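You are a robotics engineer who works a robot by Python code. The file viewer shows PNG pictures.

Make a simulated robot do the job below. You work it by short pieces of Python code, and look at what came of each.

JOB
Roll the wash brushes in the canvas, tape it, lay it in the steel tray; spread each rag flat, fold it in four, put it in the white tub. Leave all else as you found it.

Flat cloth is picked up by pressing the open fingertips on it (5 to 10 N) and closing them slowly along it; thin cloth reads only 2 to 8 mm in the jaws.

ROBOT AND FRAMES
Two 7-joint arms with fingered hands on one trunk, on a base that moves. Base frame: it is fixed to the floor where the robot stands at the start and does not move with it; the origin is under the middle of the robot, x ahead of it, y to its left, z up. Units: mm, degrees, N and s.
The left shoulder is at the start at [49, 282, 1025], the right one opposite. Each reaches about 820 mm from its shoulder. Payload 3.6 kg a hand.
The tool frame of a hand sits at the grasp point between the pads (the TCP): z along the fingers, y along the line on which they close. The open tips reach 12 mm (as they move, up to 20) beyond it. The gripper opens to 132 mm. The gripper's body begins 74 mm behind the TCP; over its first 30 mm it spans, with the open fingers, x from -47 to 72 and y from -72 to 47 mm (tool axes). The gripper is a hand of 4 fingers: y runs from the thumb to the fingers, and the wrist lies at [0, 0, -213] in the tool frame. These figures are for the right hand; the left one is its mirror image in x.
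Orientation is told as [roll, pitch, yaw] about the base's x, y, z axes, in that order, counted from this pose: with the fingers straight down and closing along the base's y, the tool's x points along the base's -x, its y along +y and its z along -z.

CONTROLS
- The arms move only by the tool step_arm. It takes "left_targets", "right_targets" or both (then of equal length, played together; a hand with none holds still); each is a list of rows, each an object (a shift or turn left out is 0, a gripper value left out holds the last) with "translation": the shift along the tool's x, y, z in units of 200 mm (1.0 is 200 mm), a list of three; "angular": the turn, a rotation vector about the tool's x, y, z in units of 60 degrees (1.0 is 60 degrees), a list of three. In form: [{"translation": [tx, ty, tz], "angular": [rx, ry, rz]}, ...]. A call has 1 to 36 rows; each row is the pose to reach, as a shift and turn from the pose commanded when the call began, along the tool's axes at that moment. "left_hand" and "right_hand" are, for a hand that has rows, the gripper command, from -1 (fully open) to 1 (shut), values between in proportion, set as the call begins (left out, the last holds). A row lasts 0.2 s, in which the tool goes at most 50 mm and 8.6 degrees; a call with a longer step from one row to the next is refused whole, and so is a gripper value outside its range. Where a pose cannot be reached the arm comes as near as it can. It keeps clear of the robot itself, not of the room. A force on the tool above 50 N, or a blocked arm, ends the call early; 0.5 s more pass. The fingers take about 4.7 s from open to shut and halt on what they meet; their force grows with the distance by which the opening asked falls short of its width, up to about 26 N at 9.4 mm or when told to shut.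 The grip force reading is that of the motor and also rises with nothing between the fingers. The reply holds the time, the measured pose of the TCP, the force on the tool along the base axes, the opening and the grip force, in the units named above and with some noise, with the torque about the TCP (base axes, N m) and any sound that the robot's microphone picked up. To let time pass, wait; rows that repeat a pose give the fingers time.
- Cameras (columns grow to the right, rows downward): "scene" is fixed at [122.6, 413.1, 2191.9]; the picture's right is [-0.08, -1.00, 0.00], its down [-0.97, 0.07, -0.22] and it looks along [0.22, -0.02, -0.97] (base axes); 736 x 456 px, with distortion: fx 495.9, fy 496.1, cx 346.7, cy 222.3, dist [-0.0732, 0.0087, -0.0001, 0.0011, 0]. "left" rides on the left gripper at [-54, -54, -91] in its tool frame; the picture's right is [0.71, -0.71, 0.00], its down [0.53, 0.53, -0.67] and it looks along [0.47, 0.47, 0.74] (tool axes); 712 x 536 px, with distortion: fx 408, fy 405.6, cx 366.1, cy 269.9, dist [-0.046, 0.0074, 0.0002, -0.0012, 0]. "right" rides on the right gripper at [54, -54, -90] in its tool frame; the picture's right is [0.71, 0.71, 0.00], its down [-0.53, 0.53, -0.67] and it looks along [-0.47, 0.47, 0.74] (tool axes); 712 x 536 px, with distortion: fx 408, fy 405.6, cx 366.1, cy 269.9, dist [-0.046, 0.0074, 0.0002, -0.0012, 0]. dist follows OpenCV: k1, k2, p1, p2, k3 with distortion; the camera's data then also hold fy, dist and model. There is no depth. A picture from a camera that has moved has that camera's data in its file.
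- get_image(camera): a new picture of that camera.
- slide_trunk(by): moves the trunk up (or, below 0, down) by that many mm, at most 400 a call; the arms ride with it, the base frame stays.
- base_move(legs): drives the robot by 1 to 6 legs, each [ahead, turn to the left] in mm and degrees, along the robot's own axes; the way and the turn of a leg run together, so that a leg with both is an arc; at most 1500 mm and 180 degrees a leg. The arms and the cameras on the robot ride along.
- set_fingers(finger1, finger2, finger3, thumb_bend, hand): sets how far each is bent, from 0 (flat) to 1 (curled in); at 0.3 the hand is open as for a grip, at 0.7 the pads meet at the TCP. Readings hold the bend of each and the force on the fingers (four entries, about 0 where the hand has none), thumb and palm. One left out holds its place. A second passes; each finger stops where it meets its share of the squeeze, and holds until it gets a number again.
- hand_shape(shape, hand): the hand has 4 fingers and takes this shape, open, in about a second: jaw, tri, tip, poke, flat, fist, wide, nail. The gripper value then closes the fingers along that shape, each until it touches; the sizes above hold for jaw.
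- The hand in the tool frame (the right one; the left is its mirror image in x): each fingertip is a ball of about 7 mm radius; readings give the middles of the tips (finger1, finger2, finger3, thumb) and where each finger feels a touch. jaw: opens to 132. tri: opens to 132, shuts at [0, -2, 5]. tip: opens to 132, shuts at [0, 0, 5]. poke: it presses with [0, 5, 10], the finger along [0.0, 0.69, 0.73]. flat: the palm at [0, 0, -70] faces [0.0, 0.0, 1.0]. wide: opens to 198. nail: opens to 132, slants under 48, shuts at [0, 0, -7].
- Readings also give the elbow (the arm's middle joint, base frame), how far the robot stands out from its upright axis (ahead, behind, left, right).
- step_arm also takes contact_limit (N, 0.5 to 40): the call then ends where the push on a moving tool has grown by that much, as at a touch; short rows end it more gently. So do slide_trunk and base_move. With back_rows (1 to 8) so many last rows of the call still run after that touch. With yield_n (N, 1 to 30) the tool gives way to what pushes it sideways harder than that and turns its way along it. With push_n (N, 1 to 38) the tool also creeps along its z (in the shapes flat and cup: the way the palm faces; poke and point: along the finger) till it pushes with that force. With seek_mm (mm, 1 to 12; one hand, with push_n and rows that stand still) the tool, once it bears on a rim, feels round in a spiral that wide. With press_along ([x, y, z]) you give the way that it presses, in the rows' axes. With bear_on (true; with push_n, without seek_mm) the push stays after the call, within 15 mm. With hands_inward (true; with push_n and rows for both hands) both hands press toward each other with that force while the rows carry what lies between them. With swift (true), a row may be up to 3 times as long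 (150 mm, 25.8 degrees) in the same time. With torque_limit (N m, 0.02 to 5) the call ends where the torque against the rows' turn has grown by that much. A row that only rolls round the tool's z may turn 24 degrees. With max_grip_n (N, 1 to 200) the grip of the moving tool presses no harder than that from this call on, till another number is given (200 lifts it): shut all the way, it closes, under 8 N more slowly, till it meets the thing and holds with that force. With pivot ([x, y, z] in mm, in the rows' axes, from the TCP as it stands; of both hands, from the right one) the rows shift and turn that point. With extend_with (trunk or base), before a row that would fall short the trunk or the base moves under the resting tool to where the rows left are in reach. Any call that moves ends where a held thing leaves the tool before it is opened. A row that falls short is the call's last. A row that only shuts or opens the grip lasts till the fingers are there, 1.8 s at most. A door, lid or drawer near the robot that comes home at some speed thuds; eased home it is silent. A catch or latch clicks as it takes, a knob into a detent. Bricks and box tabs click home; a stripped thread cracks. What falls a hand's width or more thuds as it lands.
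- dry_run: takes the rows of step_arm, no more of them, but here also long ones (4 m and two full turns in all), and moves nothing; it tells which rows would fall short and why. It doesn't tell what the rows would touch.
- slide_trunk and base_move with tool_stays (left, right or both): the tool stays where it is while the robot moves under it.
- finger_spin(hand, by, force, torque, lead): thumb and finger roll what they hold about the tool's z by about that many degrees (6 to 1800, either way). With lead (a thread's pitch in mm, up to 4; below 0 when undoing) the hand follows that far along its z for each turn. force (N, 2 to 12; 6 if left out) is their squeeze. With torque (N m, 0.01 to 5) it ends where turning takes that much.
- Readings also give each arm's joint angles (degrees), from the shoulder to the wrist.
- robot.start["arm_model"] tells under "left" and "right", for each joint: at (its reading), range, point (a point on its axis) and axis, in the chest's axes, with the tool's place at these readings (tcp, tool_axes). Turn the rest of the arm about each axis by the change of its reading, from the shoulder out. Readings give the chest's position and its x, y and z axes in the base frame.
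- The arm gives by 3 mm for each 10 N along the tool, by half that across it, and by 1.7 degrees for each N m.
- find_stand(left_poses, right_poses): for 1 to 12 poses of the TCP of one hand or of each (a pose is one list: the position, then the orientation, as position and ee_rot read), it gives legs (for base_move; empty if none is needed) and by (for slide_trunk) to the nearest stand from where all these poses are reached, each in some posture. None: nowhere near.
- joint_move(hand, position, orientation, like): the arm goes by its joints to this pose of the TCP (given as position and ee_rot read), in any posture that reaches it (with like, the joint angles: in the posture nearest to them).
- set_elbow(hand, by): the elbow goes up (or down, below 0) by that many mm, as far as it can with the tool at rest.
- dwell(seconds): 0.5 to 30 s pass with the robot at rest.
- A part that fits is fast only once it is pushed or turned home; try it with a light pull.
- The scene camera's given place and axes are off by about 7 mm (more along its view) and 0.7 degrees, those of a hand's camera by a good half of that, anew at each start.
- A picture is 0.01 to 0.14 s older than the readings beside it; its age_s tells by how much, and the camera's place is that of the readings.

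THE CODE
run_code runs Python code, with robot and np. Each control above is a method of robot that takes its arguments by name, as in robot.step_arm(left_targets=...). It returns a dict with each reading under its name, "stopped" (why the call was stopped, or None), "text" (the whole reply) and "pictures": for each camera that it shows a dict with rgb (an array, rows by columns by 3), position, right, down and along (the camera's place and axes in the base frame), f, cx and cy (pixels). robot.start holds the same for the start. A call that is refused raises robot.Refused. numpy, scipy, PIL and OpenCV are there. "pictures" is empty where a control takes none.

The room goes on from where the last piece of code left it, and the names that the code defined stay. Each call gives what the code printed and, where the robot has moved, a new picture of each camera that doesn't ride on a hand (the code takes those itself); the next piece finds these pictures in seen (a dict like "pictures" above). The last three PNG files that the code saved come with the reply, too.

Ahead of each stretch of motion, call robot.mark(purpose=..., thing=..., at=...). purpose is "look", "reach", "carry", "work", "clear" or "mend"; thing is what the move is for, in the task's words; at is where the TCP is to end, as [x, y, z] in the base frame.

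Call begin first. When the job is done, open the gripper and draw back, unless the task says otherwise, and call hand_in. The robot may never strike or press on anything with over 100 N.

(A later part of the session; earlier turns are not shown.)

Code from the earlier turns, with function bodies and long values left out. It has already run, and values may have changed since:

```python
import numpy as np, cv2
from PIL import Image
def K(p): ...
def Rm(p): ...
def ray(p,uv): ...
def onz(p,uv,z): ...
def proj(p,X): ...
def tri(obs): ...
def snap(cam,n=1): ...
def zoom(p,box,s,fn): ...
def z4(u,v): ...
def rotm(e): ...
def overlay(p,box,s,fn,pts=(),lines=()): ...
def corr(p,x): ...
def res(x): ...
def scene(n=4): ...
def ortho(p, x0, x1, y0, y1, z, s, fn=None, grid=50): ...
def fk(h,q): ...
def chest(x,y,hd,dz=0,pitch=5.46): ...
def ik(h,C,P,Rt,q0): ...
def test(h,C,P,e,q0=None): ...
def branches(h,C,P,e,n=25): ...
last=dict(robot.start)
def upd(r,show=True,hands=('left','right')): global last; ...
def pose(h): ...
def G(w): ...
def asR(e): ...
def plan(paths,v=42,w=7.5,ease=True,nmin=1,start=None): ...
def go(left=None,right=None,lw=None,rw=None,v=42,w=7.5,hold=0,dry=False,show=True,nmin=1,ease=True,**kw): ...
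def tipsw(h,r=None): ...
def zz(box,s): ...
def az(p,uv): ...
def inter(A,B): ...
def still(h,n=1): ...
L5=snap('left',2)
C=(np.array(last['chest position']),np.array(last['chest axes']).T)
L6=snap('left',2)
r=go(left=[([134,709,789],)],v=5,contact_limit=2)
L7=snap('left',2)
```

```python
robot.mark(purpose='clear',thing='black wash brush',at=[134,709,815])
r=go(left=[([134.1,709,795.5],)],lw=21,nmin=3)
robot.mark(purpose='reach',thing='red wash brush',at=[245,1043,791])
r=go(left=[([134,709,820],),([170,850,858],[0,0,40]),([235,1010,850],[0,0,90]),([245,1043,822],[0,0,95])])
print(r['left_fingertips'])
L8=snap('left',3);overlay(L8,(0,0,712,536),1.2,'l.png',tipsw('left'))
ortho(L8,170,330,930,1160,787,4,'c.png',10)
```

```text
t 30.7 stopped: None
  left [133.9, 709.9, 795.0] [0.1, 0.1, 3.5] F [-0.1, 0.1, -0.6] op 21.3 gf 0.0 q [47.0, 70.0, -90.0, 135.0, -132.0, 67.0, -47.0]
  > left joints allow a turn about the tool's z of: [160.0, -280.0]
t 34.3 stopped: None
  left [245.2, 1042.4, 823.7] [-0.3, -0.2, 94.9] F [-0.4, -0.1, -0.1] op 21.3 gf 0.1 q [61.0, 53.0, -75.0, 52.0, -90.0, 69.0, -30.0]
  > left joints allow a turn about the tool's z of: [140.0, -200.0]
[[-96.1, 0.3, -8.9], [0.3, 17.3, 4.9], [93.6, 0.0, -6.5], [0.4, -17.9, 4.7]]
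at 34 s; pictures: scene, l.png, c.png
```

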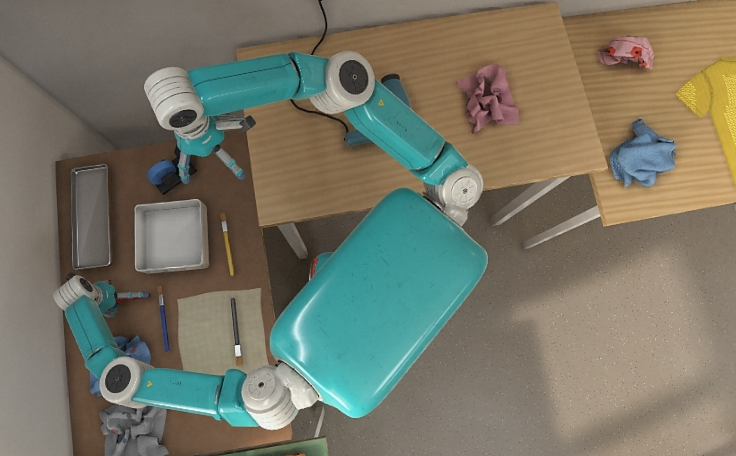

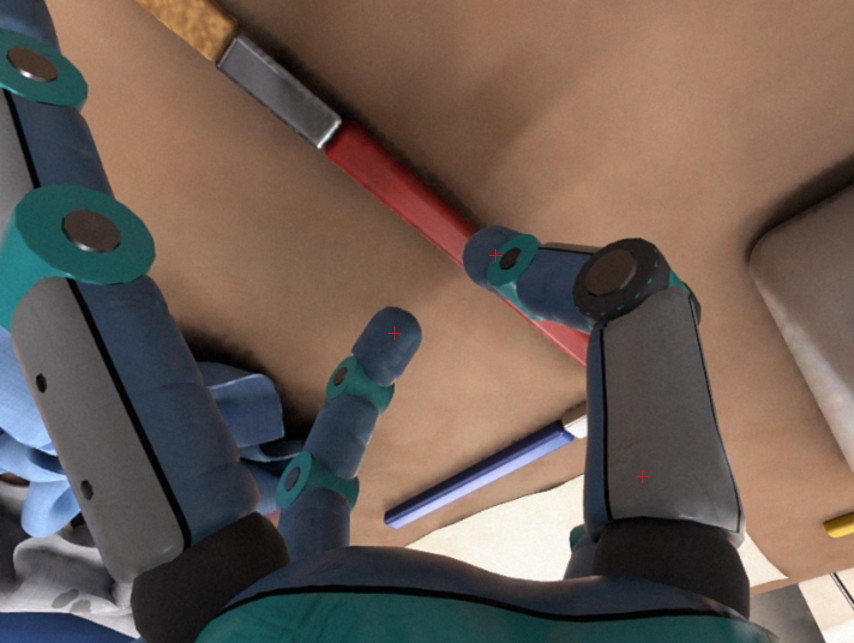

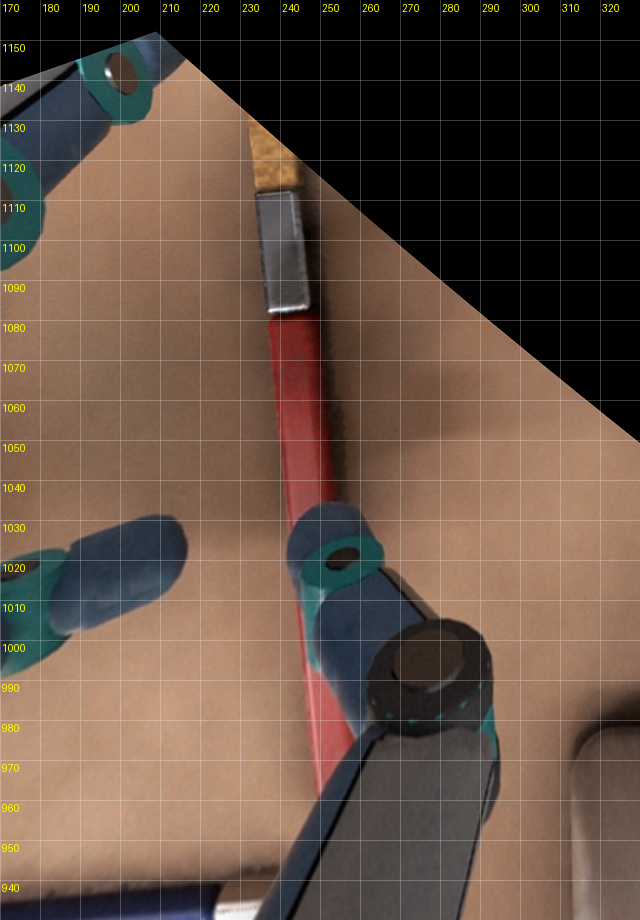

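```python
def close(h,n=12,**kw):
    return upd(robot.step_arm(**still(h,1),**{h+'_hand':1},max_grip_n=n,**kw),hands=(h,))
r=go(left=[([246,1044,805],),([246,1044,787],)],v=10,contact_limit=2.5)
r=close('left'); print(r['left_fingertips'],r['left_finger forces'])
zred=r['left_position'][2]
if 6<r['left_opening']<13:
    robot.mark(purpose='carry',thing='red wash brush',at=[128,724,804])
    r=go(left=[([246,1042,820],),([225,1000,855],[0,0,85]),([160,850,858],[0,0,35]),([129,745,835],[0,0,3.3]),([128,724,815],)])
    L9=snap('left',3);overlay(L9,(0,0,712,536),1.4,'l.png',tipsw('left'))
    ortho(L9,0,260,660,780,791,5,'c.png',10)
```

```text
t 36.5 stopped: stopped in row 5 (left hand): the force on the tool changed by as much as was asked; the commanded pose now lies on the row's line, as far along as the tool got
  left [246.0, 1043.5, 790.9] [-0.3, -0.3, 94.9] F [-0.3, -0.1, 0.0] op 22.0 gf 0.0 q [60.0, 48.0, -75.0, 44.0, -90.0, 66.0, -33.0]
  > left joints allow a turn about the tool's z of: [130.0, -200.0]
  > stopped in row 5 (left hand): the force on the tool changed by as much as was asked; the commanded pose now lies on the row's line, as far along as the tool got
t 38.0 stopped: None
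  left [246.4, 1043.7, 790.7] [-0.3, -0.2, 94.9] F [-0.4, 0.2, 1.3] op 9.8 gf 12.5 q [60.0, 48.0, -75.0, 44.0, -89.0, 67.0, -34.0]
  > left joints allow a turn about the tool's z of: [130.0, -200.0]
[[-87.5, 0.1, -2.2], [-0.5, 9.7, 3.8], [87.5, -0.4, -2.3], [0.0, -9.6, 4.0]] [0.0, 10.0, 1.3, 0.0, 10.1, 0.0]
t 41.5 stopped: None
  left [128.5, 723.4, 815.0] [0.0, 0.1, 3.4] F [-0.3, 0.0, -0.1] op 9.4 gf 12.2 q [48.0, 75.0, -87.0, 137.0, -128.0, 67.0, -51.0]
  > left joints allow a turn about the tool's z of: [150.0, -270.0]
at 42 s; pictures: scene, l.png, c.png
```

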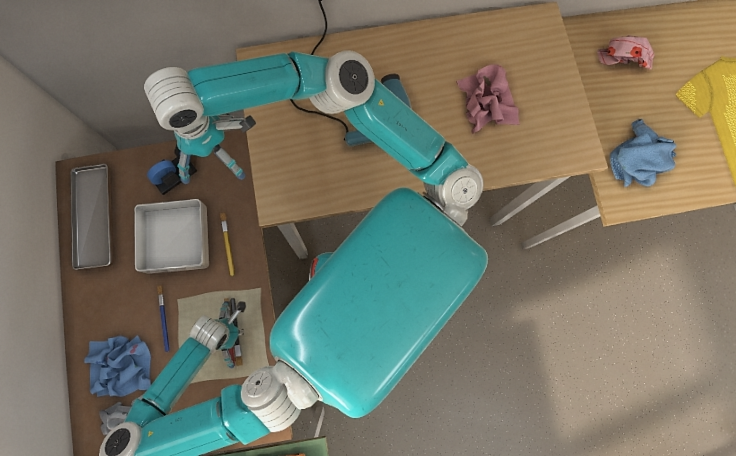

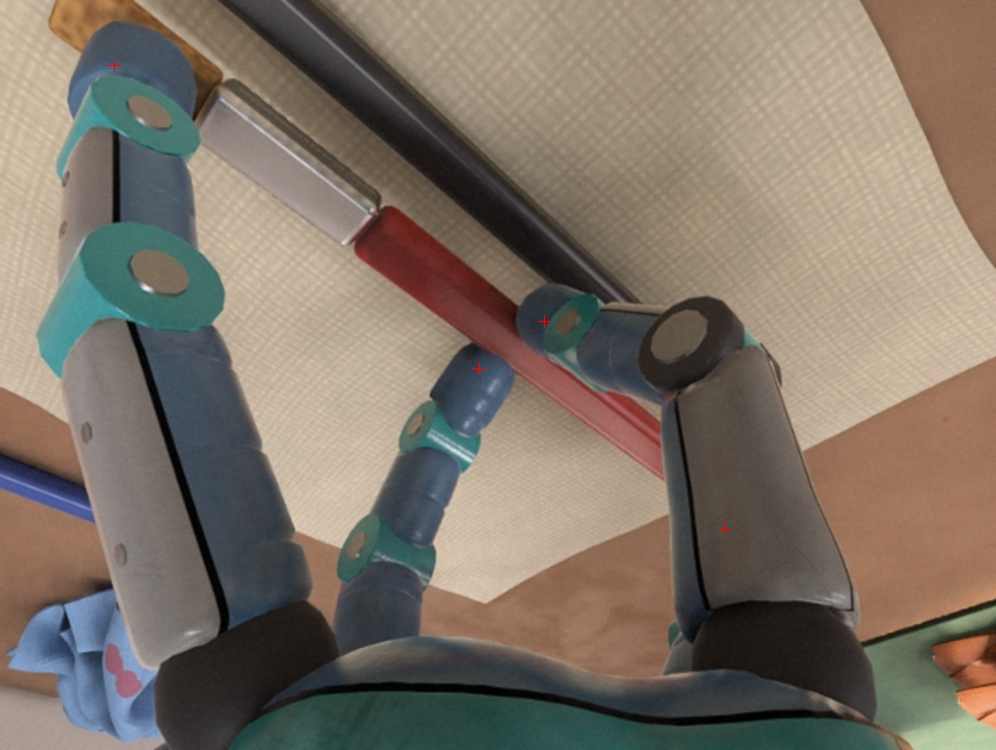

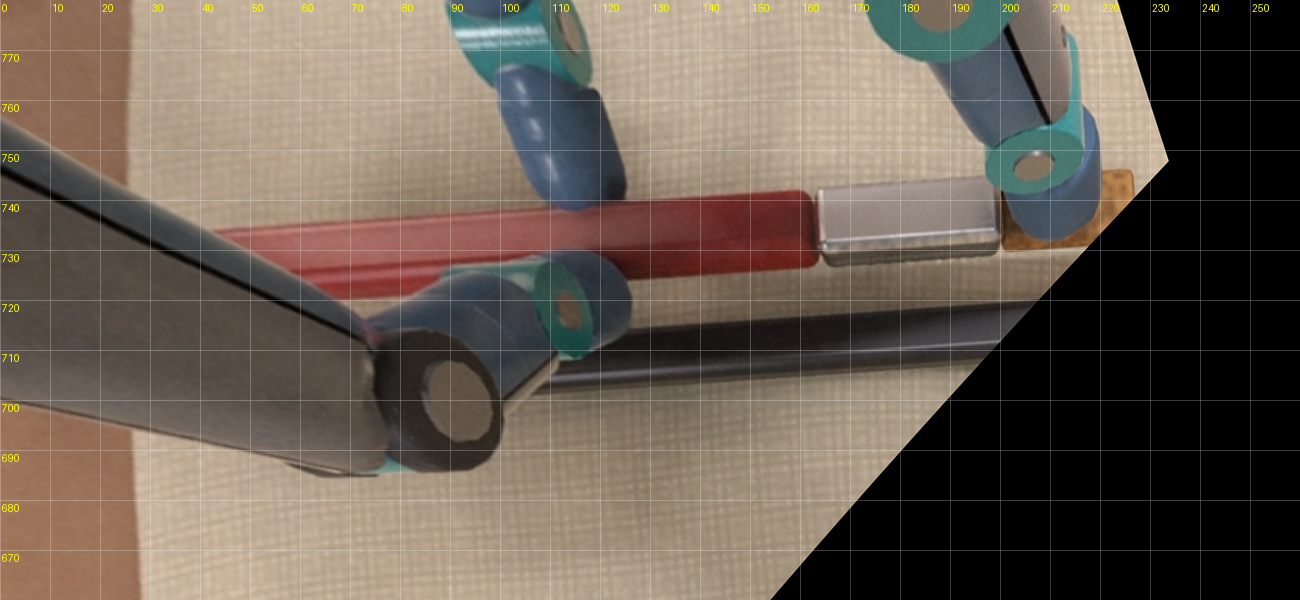

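```python
r=go(left=[([128.5,725.5,800],)],v=5,contact_limit=1.5)
print(r['left_fingertips'],r['left_finger forces'])
P,_=pose('left')
robot.mark(purpose='clear',thing='red wash brush',at=[128,725,820])
r=go(left=[(P+[0,0,1.5],)],lw=21,nmin=3)
La=snap('left',2);overlay(La,(0,0,712,536),1.2,'l.png',tipsw('left'))
robot.mark(purpose='reach',thing='blue wash brush',at=[181,915,791])
r=go(left=[(P+[0,0,22],),([170,880,835],[0,0,5]),([181,915,822],[0,0,6])])
Lb=snap('left',3); ortho(Lb,70,300,860,980,787,5,'c.png',10)
S2=scene(4); ortho(S2,-50,300,580,980,785,3,'a.png')
```

```text
t 43.2 stopped: stopped in row 5 (left hand): the force on the tool changed by as much as was asked; the commanded pose now lies on the row's line, as far along as the tool got
  left [128.0, 725.7, 801.6] [0.0, 0.1, 3.4] F [-0.3, 0.0, 0.2] op 9.4 gf 12.4 q [46.0, 74.0, -88.0, 135.0, -129.0, 66.0, -52.0]
  > left joints allow a turn about the tool's z of: [160.0, -280.0]
  > stopped in row 5 (left hand): the force on the tool changed by as much as was asked; the commanded pose now lies on the row's line, as far along as the tool got
[[-80.9, 0.8, 0.5], [-0.3, 10.1, 5.9], [83.5, -0.2, -0.3], [-0.5, -9.7, 4.2]] [2.9, 9.0, 2.9, 0.0, 9.1, 0.1]
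t 44.9 stopped: None
  left [127.6, 725.6, 803.6] [0.0, 0.1, 3.4] F [-0.7, 0.0, 0.1] op 21.3 gf 0.1 q [46.0, 74.0, -88.0, 135.0, -129.0, 66.0, -52.0]
  > left joints allow a turn about the tool's z of: [160.0, -280.0]
t 46.9 stopped: None
  left [182.5, 915.3, 821.7] [-0.2, -0.1, 5.6] F [-0.5, -0.1, 0.3] op 21.7 gf 0.0 q [56.0, 73.0, -81.0, 99.0, -99.0, 62.0, -90.0]
  > left joints allow a turn about the tool's z of: [80.0, -260.0]
at 47 s; pictures: scene, l.png, c.png, a.png
```

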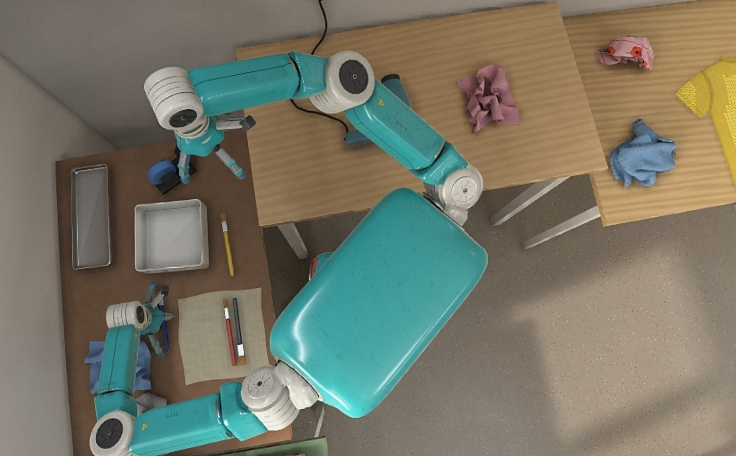

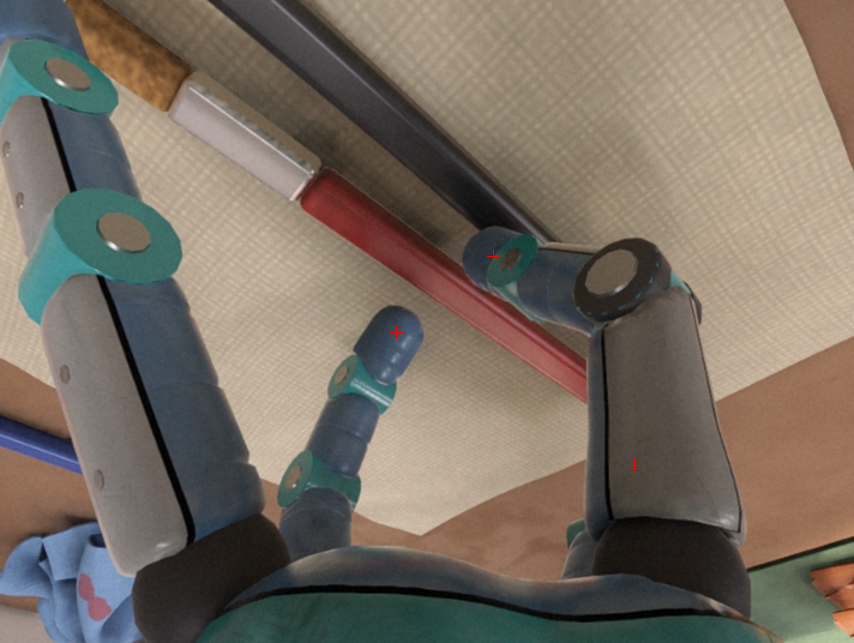

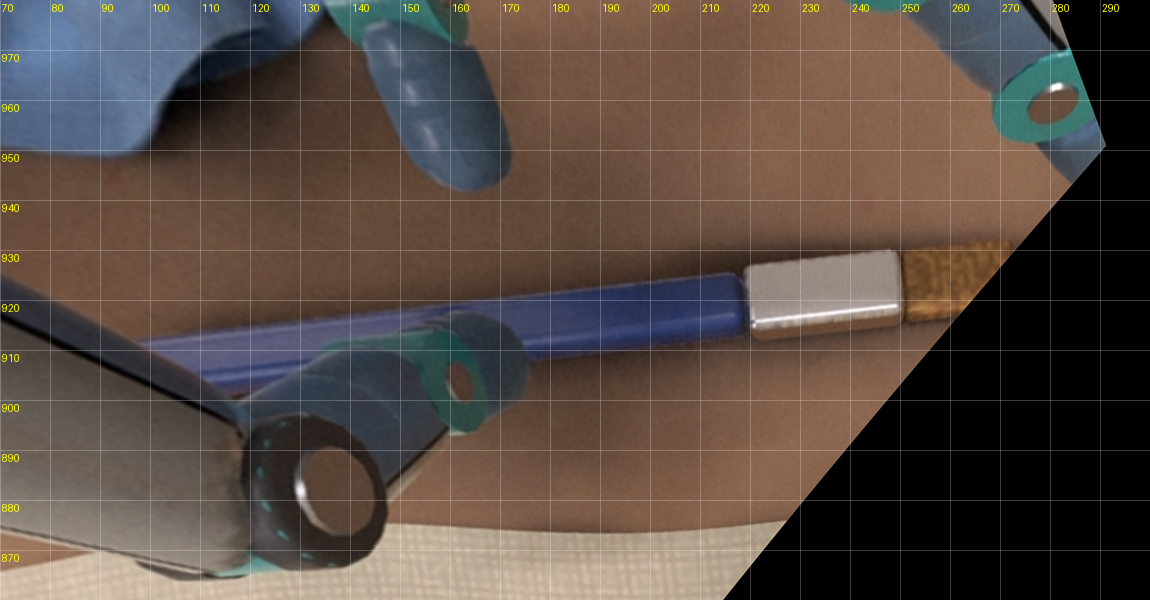

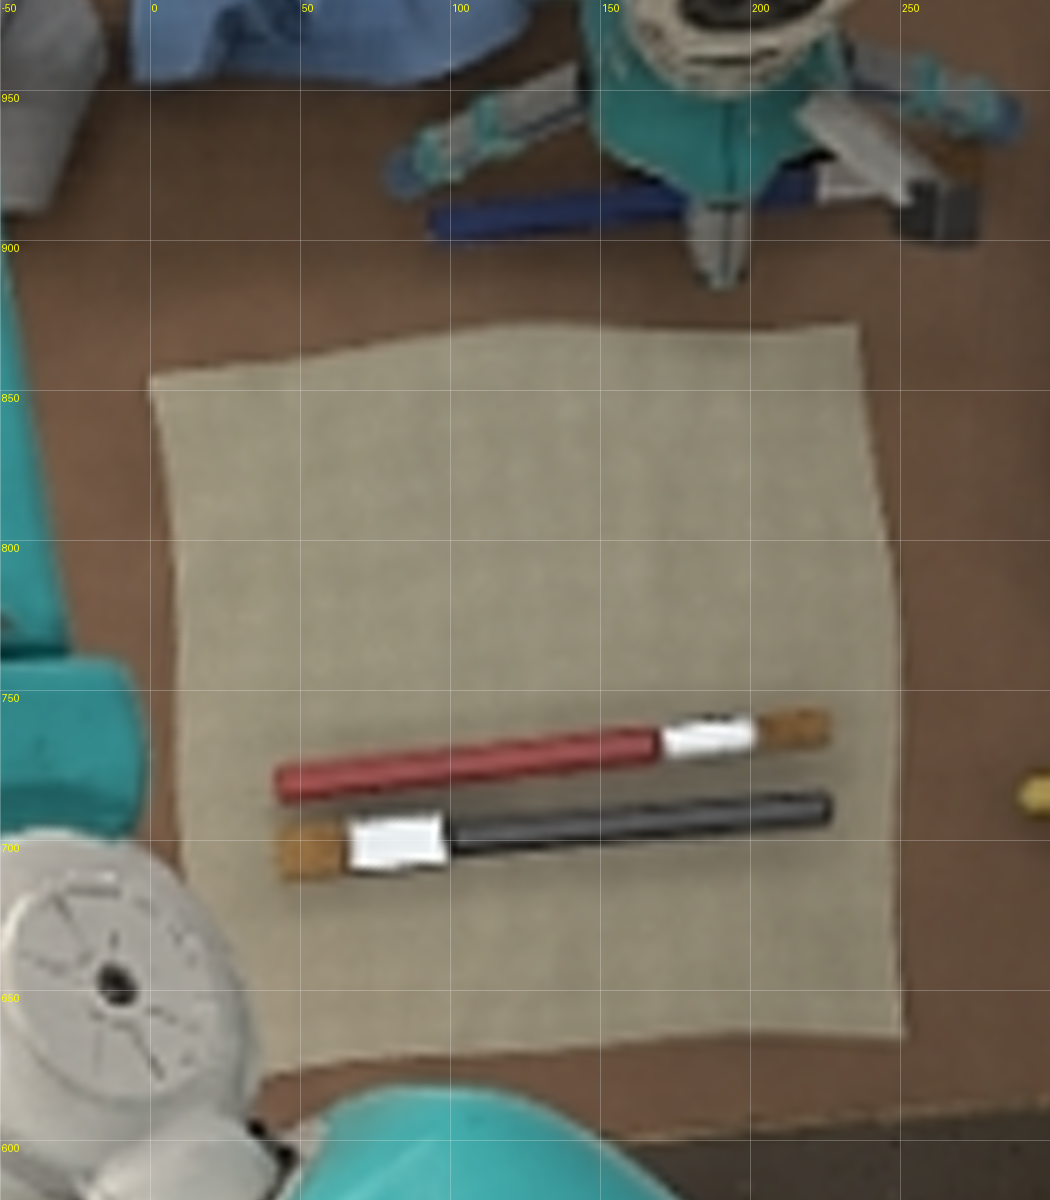

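```python
r=go(left=[([184,916.5,803],[0,0,6.5]),([184,916.5,787],)],v=10,contact_limit=2.5)
r=close('left'); print(r['left_fingertips'],r['left_finger forces'])
if 6<r['left_opening']<13:
    robot.mark(purpose='carry',thing='blue wash brush',at=[130,706,802])
    r=go(left=[([184,914,815],),([140,760,832],[0,0,3.6]),([130,706,820],[0,0,3.6])])
    L9=snap('left',3);overlay(L9,(0,0,712,536),1.4,'l.png',tipsw('left'))
    ortho(L9,0,260,660,780,789,5,'c.png',10)
```

```text
t 49.1 stopped: stopped in row 5 (left hand): the force on the tool changed by as much as was asked; the commanded pose now lies on the row's line, as far along as the tool got
  left [183.5, 916.6, 792.1] [0.2, -0.2, 6.7] F [-0.7, -0.6, 1.9] op 20.3 gf 0.0 q [54.0, 70.0, -83.0, 95.0, -101.0, 58.0, -88.0]
  > left joints allow a turn about the tool's z of: [80.0, -260.0]
  > stopped in row 5 (left hand): the force on the tool changed by as much as was asked; the commanded pose now lies on the row's line, as far along as the tool got
t 50.4 stopped: None
  left [183.6, 916.7, 791.6] [0.2, -0.2, 6.7] F [-0.2, -0.4, 1.0] op 9.1 gf 11.9 q [54.0, 70.0, -83.0, 95.0, -101.0, 58.0, -88.0]
  > left joints allow a turn about the tool's z of: [80.0, -260.0]
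[[-89.7, 0.3, -4.2], [0.0, 9.7, 4.6], [90.0, 0.0, -5.0], [0.1, -10.3, 4.5]] [0.0, 10.9, 0.0, 0.1, 12.0, 0.0]
t 52.5 stopped: None
  left [130.4, 705.3, 820.6] [0.0, 0.3, 3.7] F [0.0, 0.2, 0.2] op 8.8 gf 12.1 q [47.0, 73.0, -87.0, 140.0, -129.0, 70.0, -47.0]
  > left joints allow a turn about the tool's z of: [160.0, -260.0]
at 52 s; pictures: scene, l.png, c.png
```

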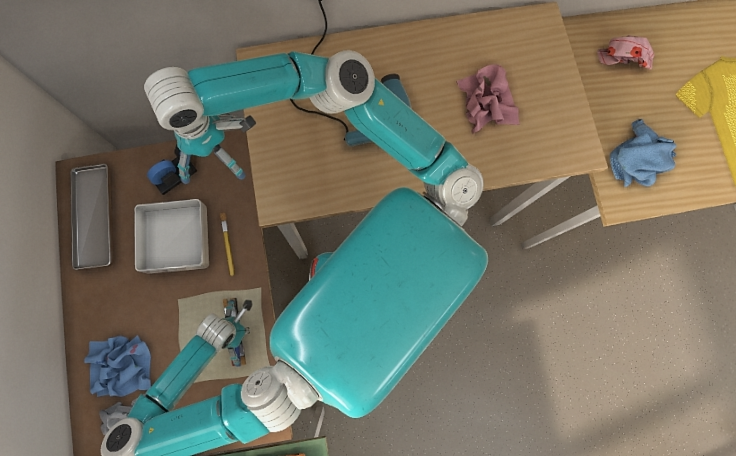

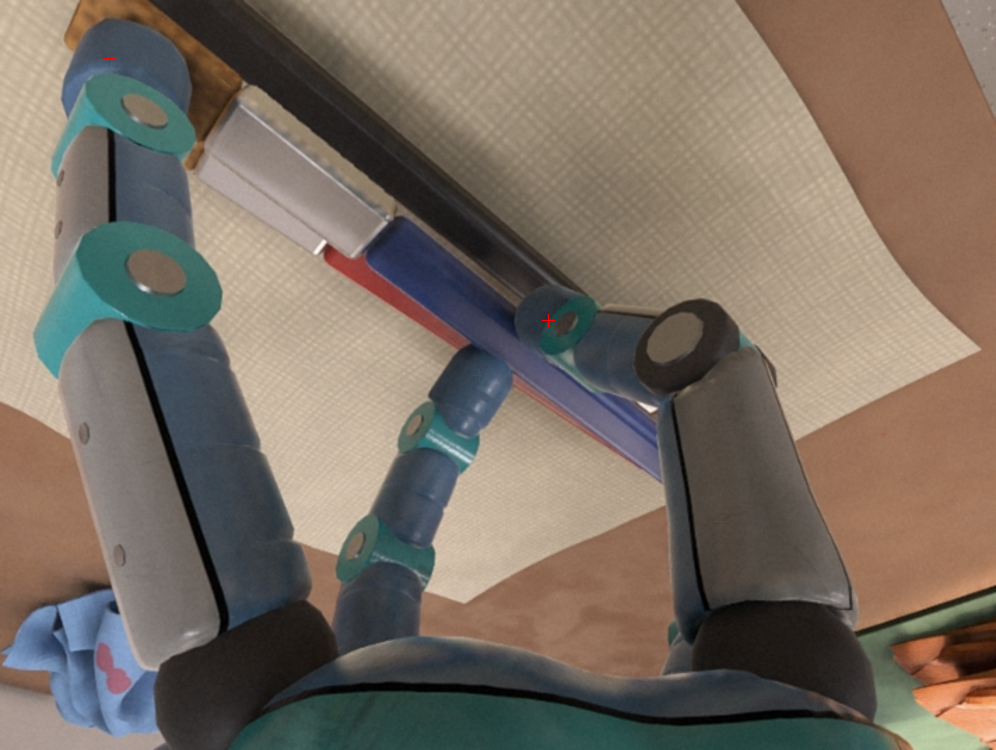

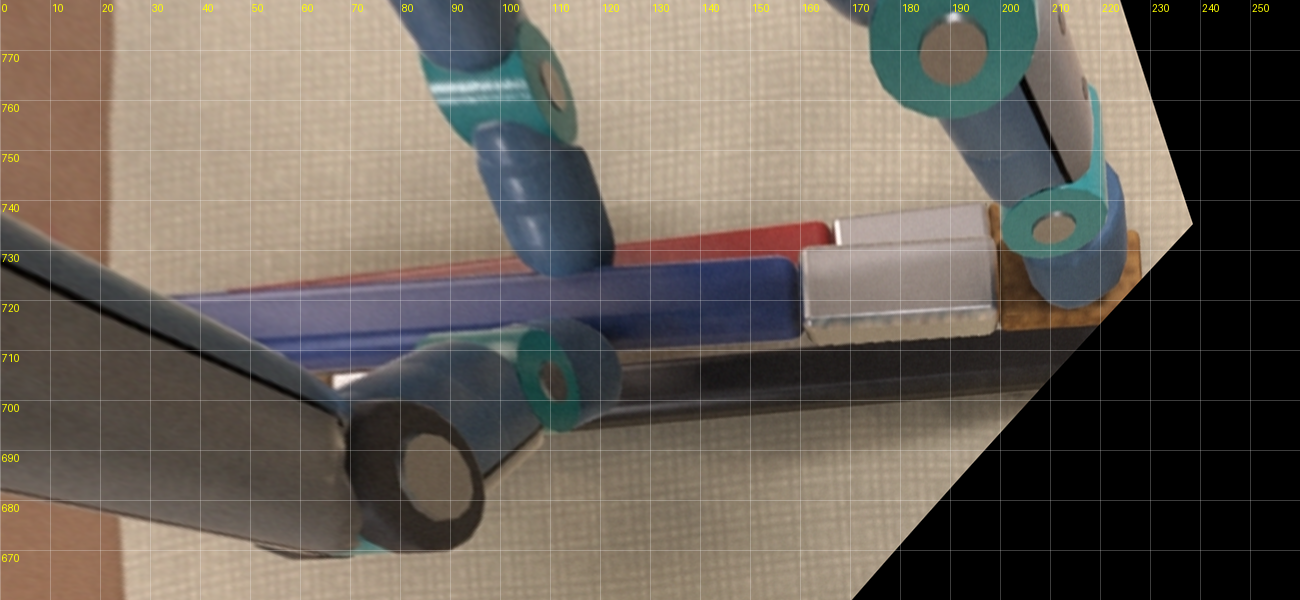

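```python
r=go(left=[([130.3,705,806],[0,0,4.2]),([130.3,705,796],)],v=6,contact_limit=1.5)
P,_=pose('left')
robot.mark(purpose='clear',thing='blue wash brush',at=[130,705,825])
r=go(left=[(P+[0,0,0.5],)],lw=20,nmin=3)
La=snap('left',2);overlay(La,(0,0,712,536),1.2,'l.png',tipsw('left'))
robot.mark(purpose='reach',thing='yellow wash brush',at=[382,726,791])
go(left=[(P+[0,0,24],),([360,722,830],[0,0,6]),([381,724,820],[0,0,6.3])],dry=True)
r=go(left=[(P+[0,0,24],),([350,722,830],[0,0,6]),([380,724,820],[0,0,6.3])])
Lb=snap('left',3); ortho(Lb,270,500,670,800,787,5,'c.png',10)
S2=scene(4); ortho(S2,-50,550,580,900,785,2.5,'a.png')
```

```text
t 54.2 stopped: stopped in row 6 (left hand): the force on the tool changed by as much as was asked; the commanded pose now lies on the row's line, as far along as the tool got
  left [130.0, 705.7, 802.9] [-0.1, 0.3, 4.1] F [-0.3, 0.3, 1.3] op 8.8 gf 12.1 q [45.0, 72.0, -87.0, 137.0, -131.0, 69.0, -47.0]
  > left joints allow a turn about the tool's z of: [160.0, -270.0]
  > stopped in row 6 (left hand): the force on the tool changed by as much as was asked; the commanded pose now lies on the row's line, as far along as the tool got
t 55.9 stopped: None
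  left [130.0, 705.5, 803.3] [-0.1, 0.3, 4.2] F [-0.3, 0.1, 2.1] op 18.2 gf 0.2 q [45.0, 72.0, -87.0, 137.0, -131.0, 69.0, -47.0]
  > left joints allow a turn about the tool's z of: [160.0, -270.0]
rows 9 every row is in reach
left fingertips at the last pose, as now bent (base frame): [[464.0, 733.0, 822.0], [379.0, 739.0, 816.0], [299.0, 714.0, 821.0], [383.0, 709.0, 816.0]]
t 58.0 stopped: None
  left [380.3, 723.7, 821.3] [0.1, -0.2, 6.2] F [-0.1, 0.1, 0.0] op 21.0 gf 0.1 q [64.0, 36.0, -79.0, 95.0, -111.0, 78.0, -56.0]
  > left joints allow a turn about the tool's z of: [120.0, -260.0]
at 58 s; pictures: scene, l.png, c.png, a.png
```

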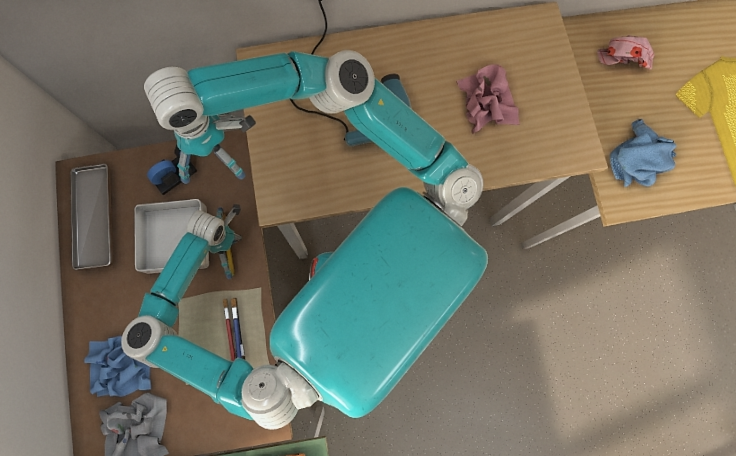

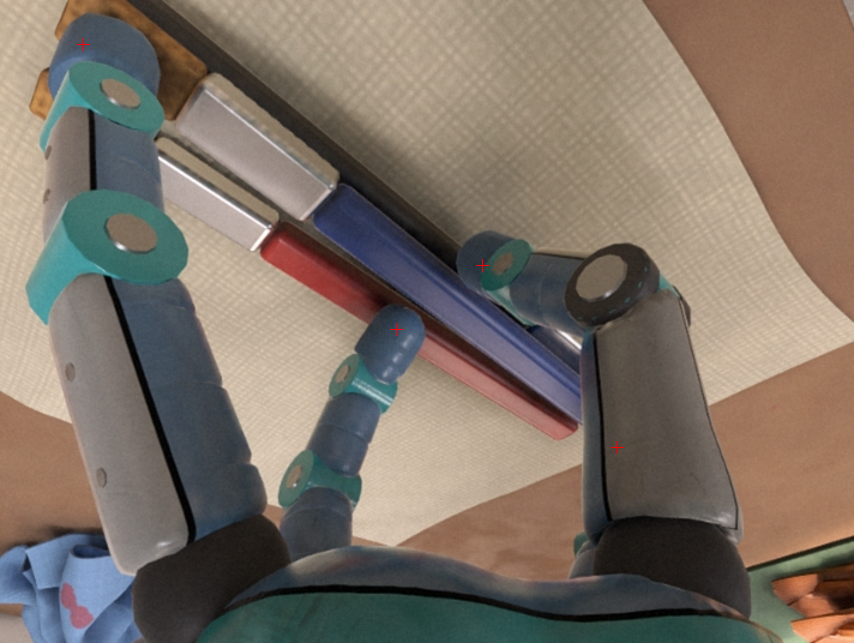

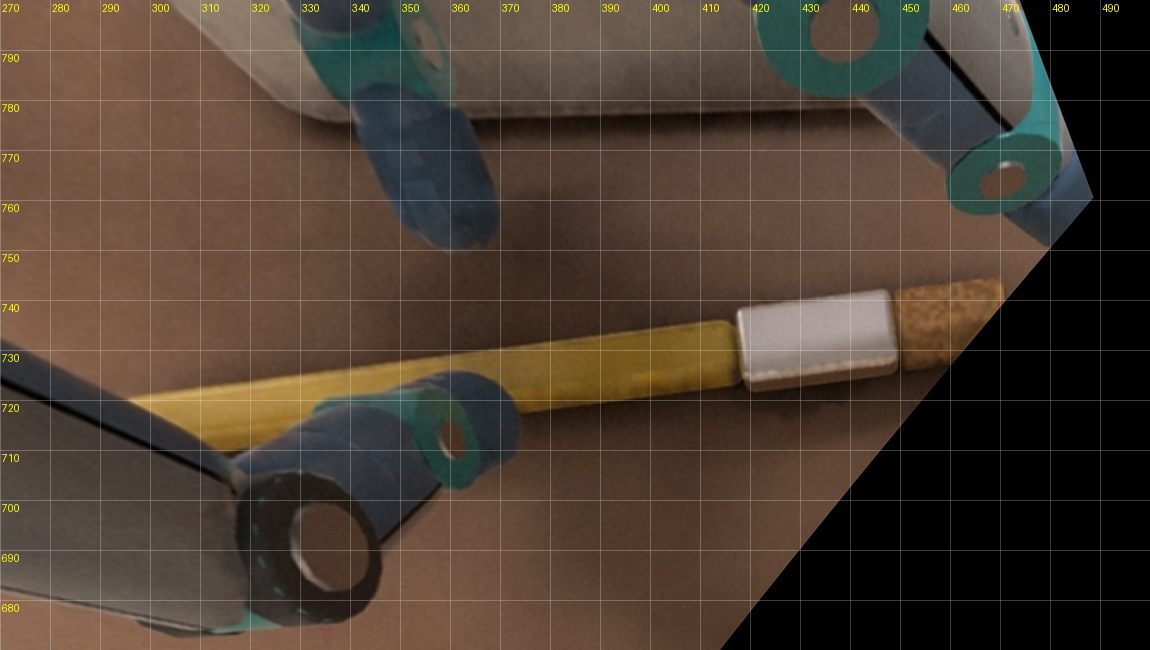

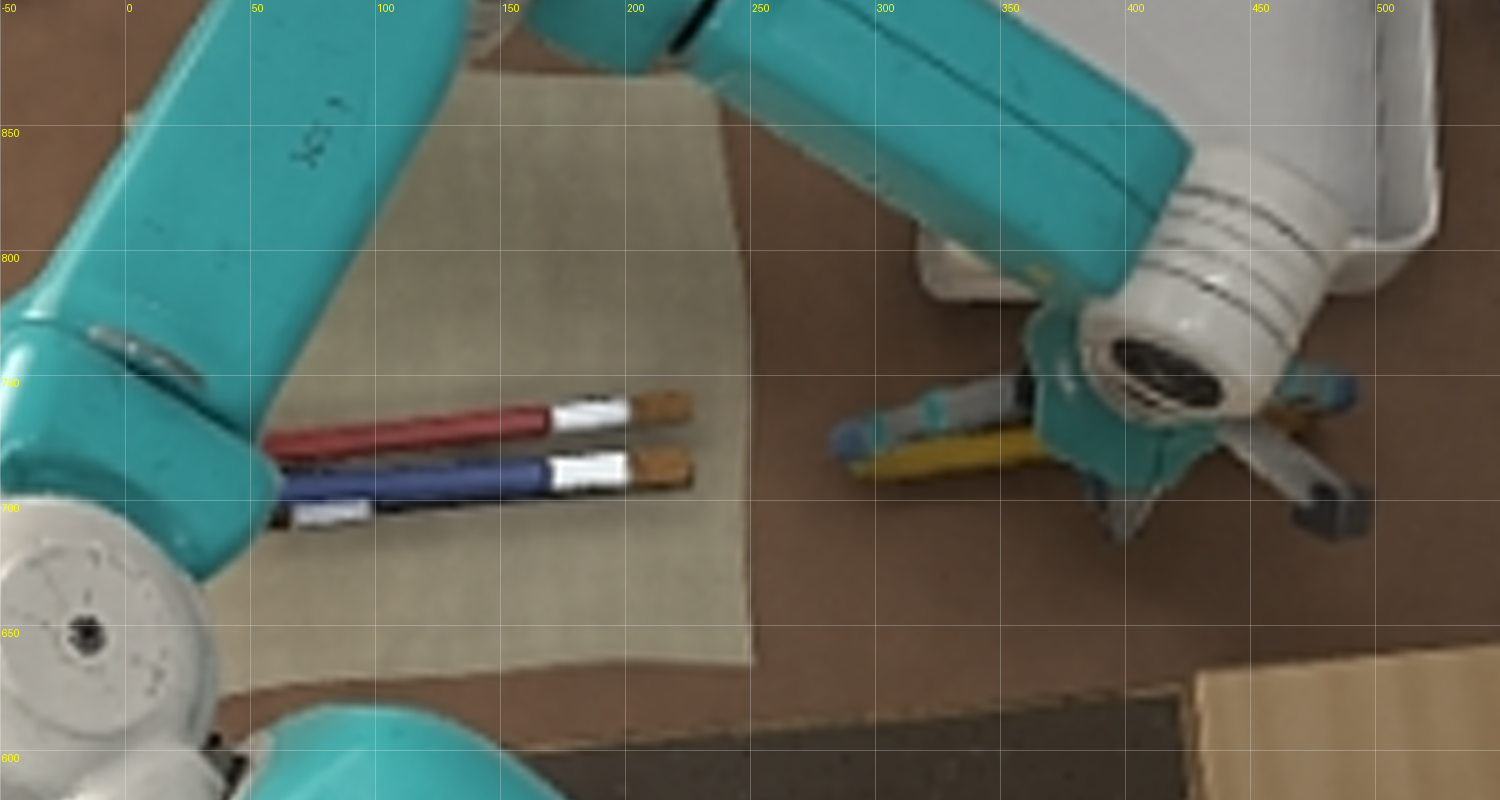

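```python
r=go(left=[([380,726,803],[0,0,7.2]),([380,726,787],)],v=10,contact_limit=2.5)
r=close('left'); print(r['left_fingertips'],r['left_finger forces'])
if 6<r['left_opening']<13:
    robot.mark(purpose='carry',thing='yellow wash brush',at=[129,729,803])
    r=go(left=[([378,725,812],),([300,728,830],[0,0,6]),([129,729.5,820],[0,0,5.5])])
    L9=snap('left',3);overlay(L9,(0,0,712,536),1.4,'l.png',tipsw('left'))
    ortho(L9,0,260,660,780,790,5,'c.png',10)
```

```text
t 60.1 stopped: stopped in row 5 (left hand): the force on the tool changed by as much as was asked; the commanded pose now lies on the row's line, as far along as the tool got
  left [379.4, 726.7, 792.7] [0.1, -0.3, 7.2] F [-0.6, -0.1, 0.7] op 19.6 gf 0.1 q [62.0, 34.0, -80.0, 92.0, -113.0, 75.0, -56.0]
  > left joints allow a turn about the tool's z of: [120.0, -260.0]
  > stopped in row 5 (left hand): the force on the tool changed by as much as was asked; the commanded pose now lies on the row's line, as far along as the tool got
t 61.5 stopped: None
  left [379.5, 726.9, 792.3] [0.1, -0.2, 7.2] F [-0.3, -0.1, 0.0] op 9.1 gf 12.2 q [61.0, 34.0, -80.0, 92.0, -113.0, 75.0, -56.0]
  > left joints allow a turn about the tool's z of: [120.0, -260.0]
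[[-85.1, -0.5, 0.4], [0.3, 10.7, 4.0], [87.0, 0.3, -2.2], [0.0, -9.5, 4.7]] [0.8, 10.9, 1.0, 0.1, 10.8, 0.0]
t 63.6 stopped: None
  left [128.6, 728.4, 820.0] [-0.2, 0.3, 5.5] F [-0.1, -0.2, 0.2] op 9.1 gf 11.8 q [46.0, 76.0, -84.0, 137.0, -126.0, 68.0, -51.0]
  > left joints allow a turn about the tool's z of: [150.0, -270.0]
at 64 s; pictures: scene, l.png, c.png
```

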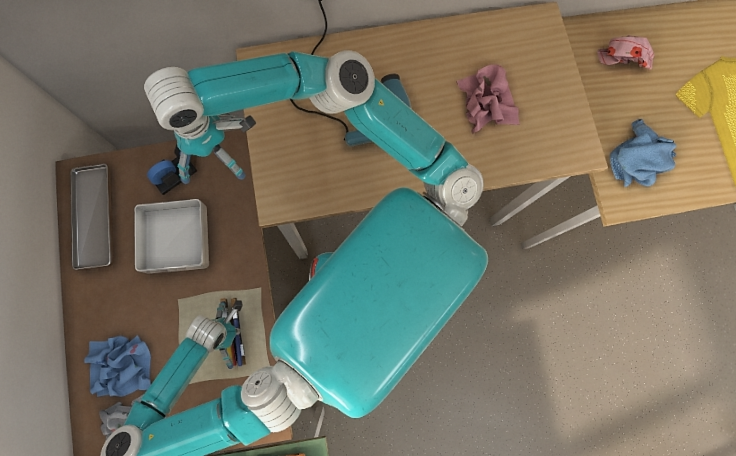

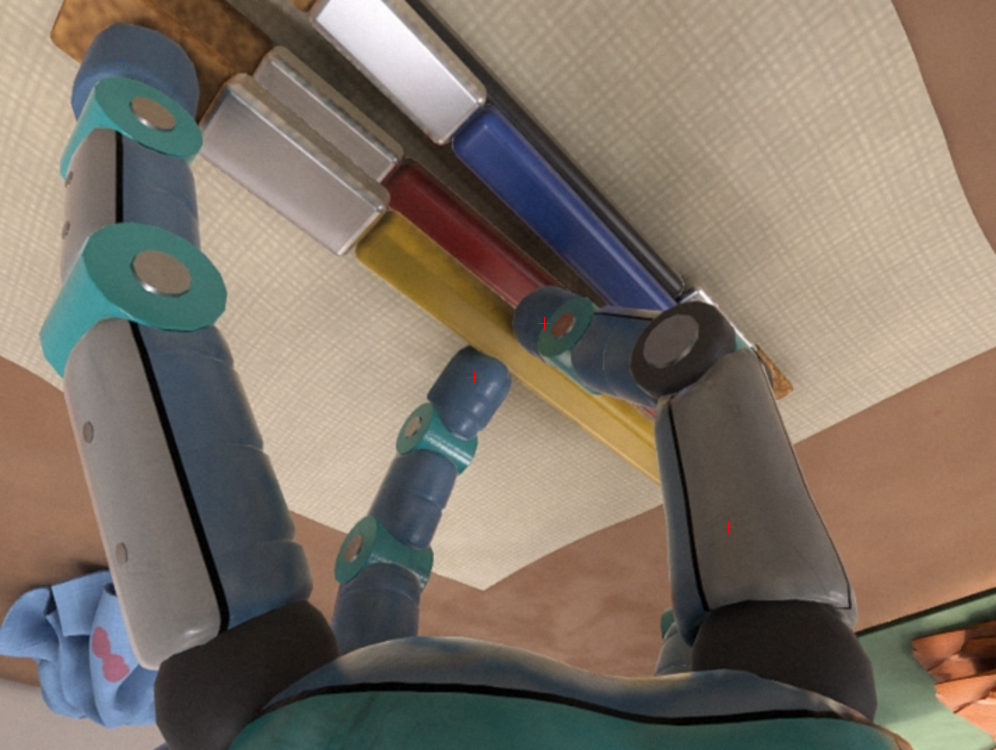

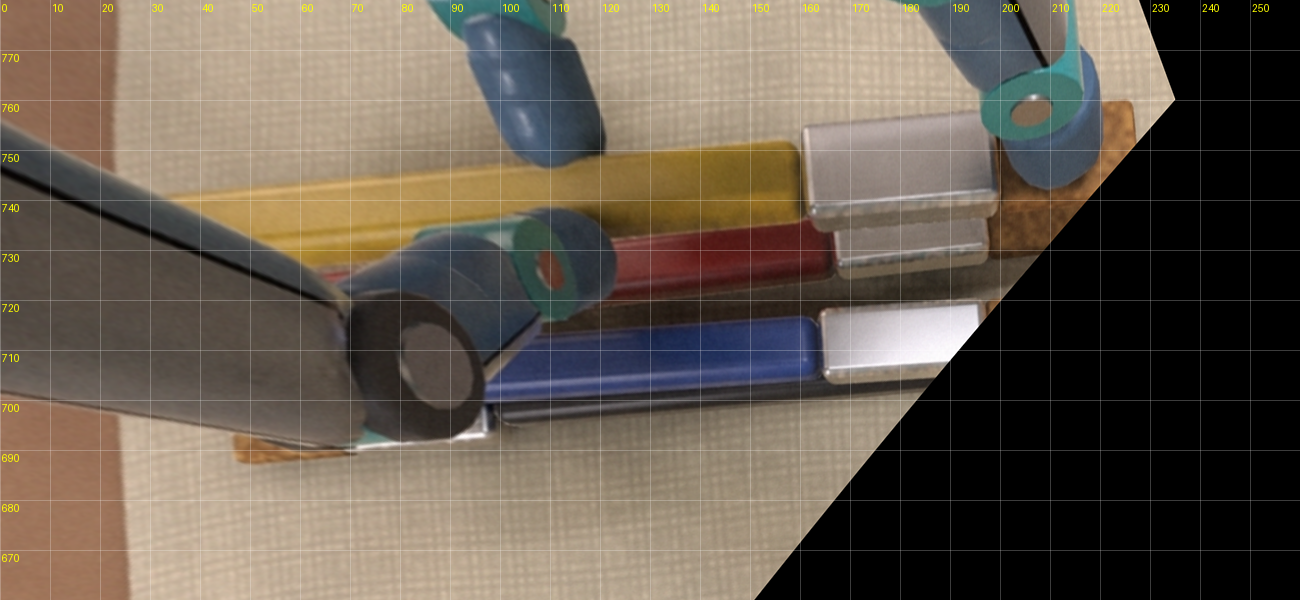

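```python
r=go(left=[([129,728.6,807],[0,0,5.8]),([129,728.6,796],)],v=6,contact_limit=1.5)
P,_=pose('left')
robot.mark(purpose='clear',thing='yellow wash brush',at=[129,729,870])
r=go(left=[(P+[0,1,0.5],)],lw=18,nmin=3)
r=go(left=[(P+[0,1,25],),([150,735,880],[0,0,3])],lw=30)
La=snap('left',2);overlay(La,(0,0,712,536),1.2,'l.png',tipsw('left'))
C=chest(168.3,334.8,91,dz=180,pitch=0.85); C=(C[0]+[0,-16,0],C[1])
for P,e in[([70,645,791],[0,0,3]),([70,645,791],[0,0,183]),([70,760,800],[-35,0,3]),([70,760,800],[-35,0,183])]: test('left',C,P,e,[80,30,-90,100,-95,65,-80 if e[2]<90 else 100])
for P,e in[([190,650,791],[0,0,3]),([190,765,800],[-35,0,3]),([190,850,810],[0,0,3])]: test('right',C,P,e,[80,40,-90,110,85,-65,90])
```

```text
t 65.3 stopped: stopped in row 6 (left hand): the force on the tool changed by as much as was asked; the commanded pose now lies on the row's line, as far along as the tool got
  left [129.6, 728.5, 803.1] [0.2, 0.0, 6.0] F [0.0, 0.5, 0.7] op 9.1 gf 11.5 q [44.0, 74.0, -84.0, 134.0, -129.0, 67.0, -51.0]
  > left joints allow a turn about the tool's z of: [160.0, -270.0]
  > stopped in row 6 (left hand): the force on the tool changed by as much as was asked; the commanded pose now lies on the row's line, as far along as the tool got
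t 66.9 stopped: None
  left [129.8, 729.3, 804.0] [0.1, -0.3, 6.0] F [0.3, -0.5, 1.1] op 15.4 gf 0.0 q [44.0, 74.0, -84.0, 134.0, -129.0, 67.0, -51.0]
  > left joints allow a turn about the tool's z of: [160.0, -270.0]
t 67.9 stopped: None
  left [149.5, 735.6, 879.8] [-0.1, 0.1, 2.9] F [-0.6, 0.1, 0.0] op 29.4 gf 0.1 q [53.0, 78.0, -78.0, 140.0, -114.0, 73.0, -55.0]
  > left joints allow a turn about the tool's z of: [120.0, -250.0]
left [70, 645, 791] [0, 0, 3] err 0.0 [  74.   30. -102.  110. -115.   65.  -76.] elb [-186.  666. 1138.]
left [70, 645, 791] [0, 0, 183] err 0.0 [  74.   30. -102.  110. -115.   65.  104.] elb [-185.  666. 1138.]
left [70, 760, 800] [-35, 0, 3] err 0.0 [  69.    9.  -81.   34.  -77.   95. -143.] elb [ -76.  656. 1090.]
left [70, 760, 800] [-35, 0, 183] err 0.0 [  73.   27. -106.  106. -152.   75.  119.] elb [-169.  666. 1125.]
right [190, 650, 791] [0, 0, 3] err 0.0 [ 75.  19. -99. 101.  69. -67. 100.] elb [ 450.  682. 1127.]
right [190, 765, 800] [-35, 0, 3] err 13.1 [ 74.  -8. -92.  11. 113. -95.  28.] elb [ 313.  638. 1095.]
right [190, 850, 810] [0, 0, 3] err 0.0 [ 77.  10. -90.  50.  88. -68.  54.] elb [ 397.  679. 1131.]
at 68 s; pictures: scene, l.png
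```

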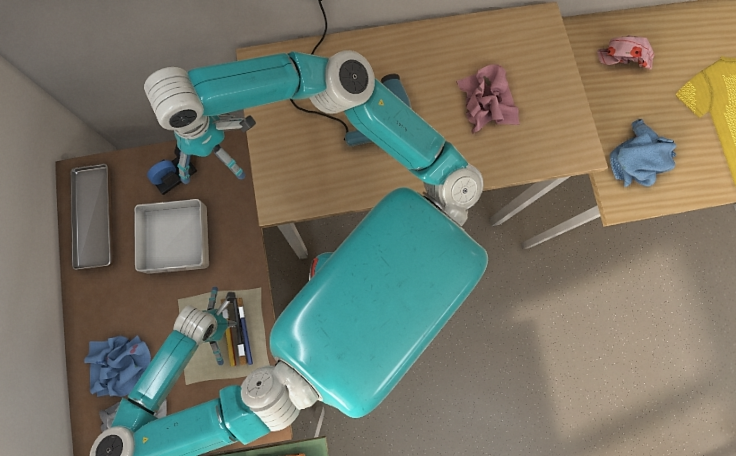

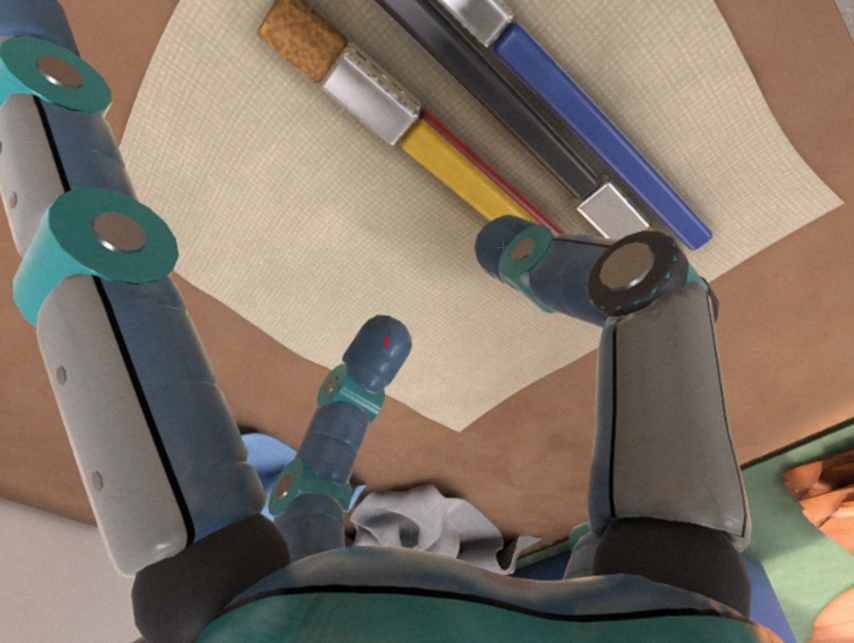

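```python
S3=scene(8)
ortho(S3,250,600,400,700,0,3,'a.png',25)
ortho(S3,-50,300,580,900,785,3,'b.png')
Rr=snap('right',3);Image.fromarray(Rr['rgb']).save('r.png')
print(last['robot x, y, heading'],last['chest position'])
```

```text
[168.2, 334.8, 44.3] [171.3, 335.9, 1202.3]
at 68 s; pictures: a.png, b.png, r.png
```

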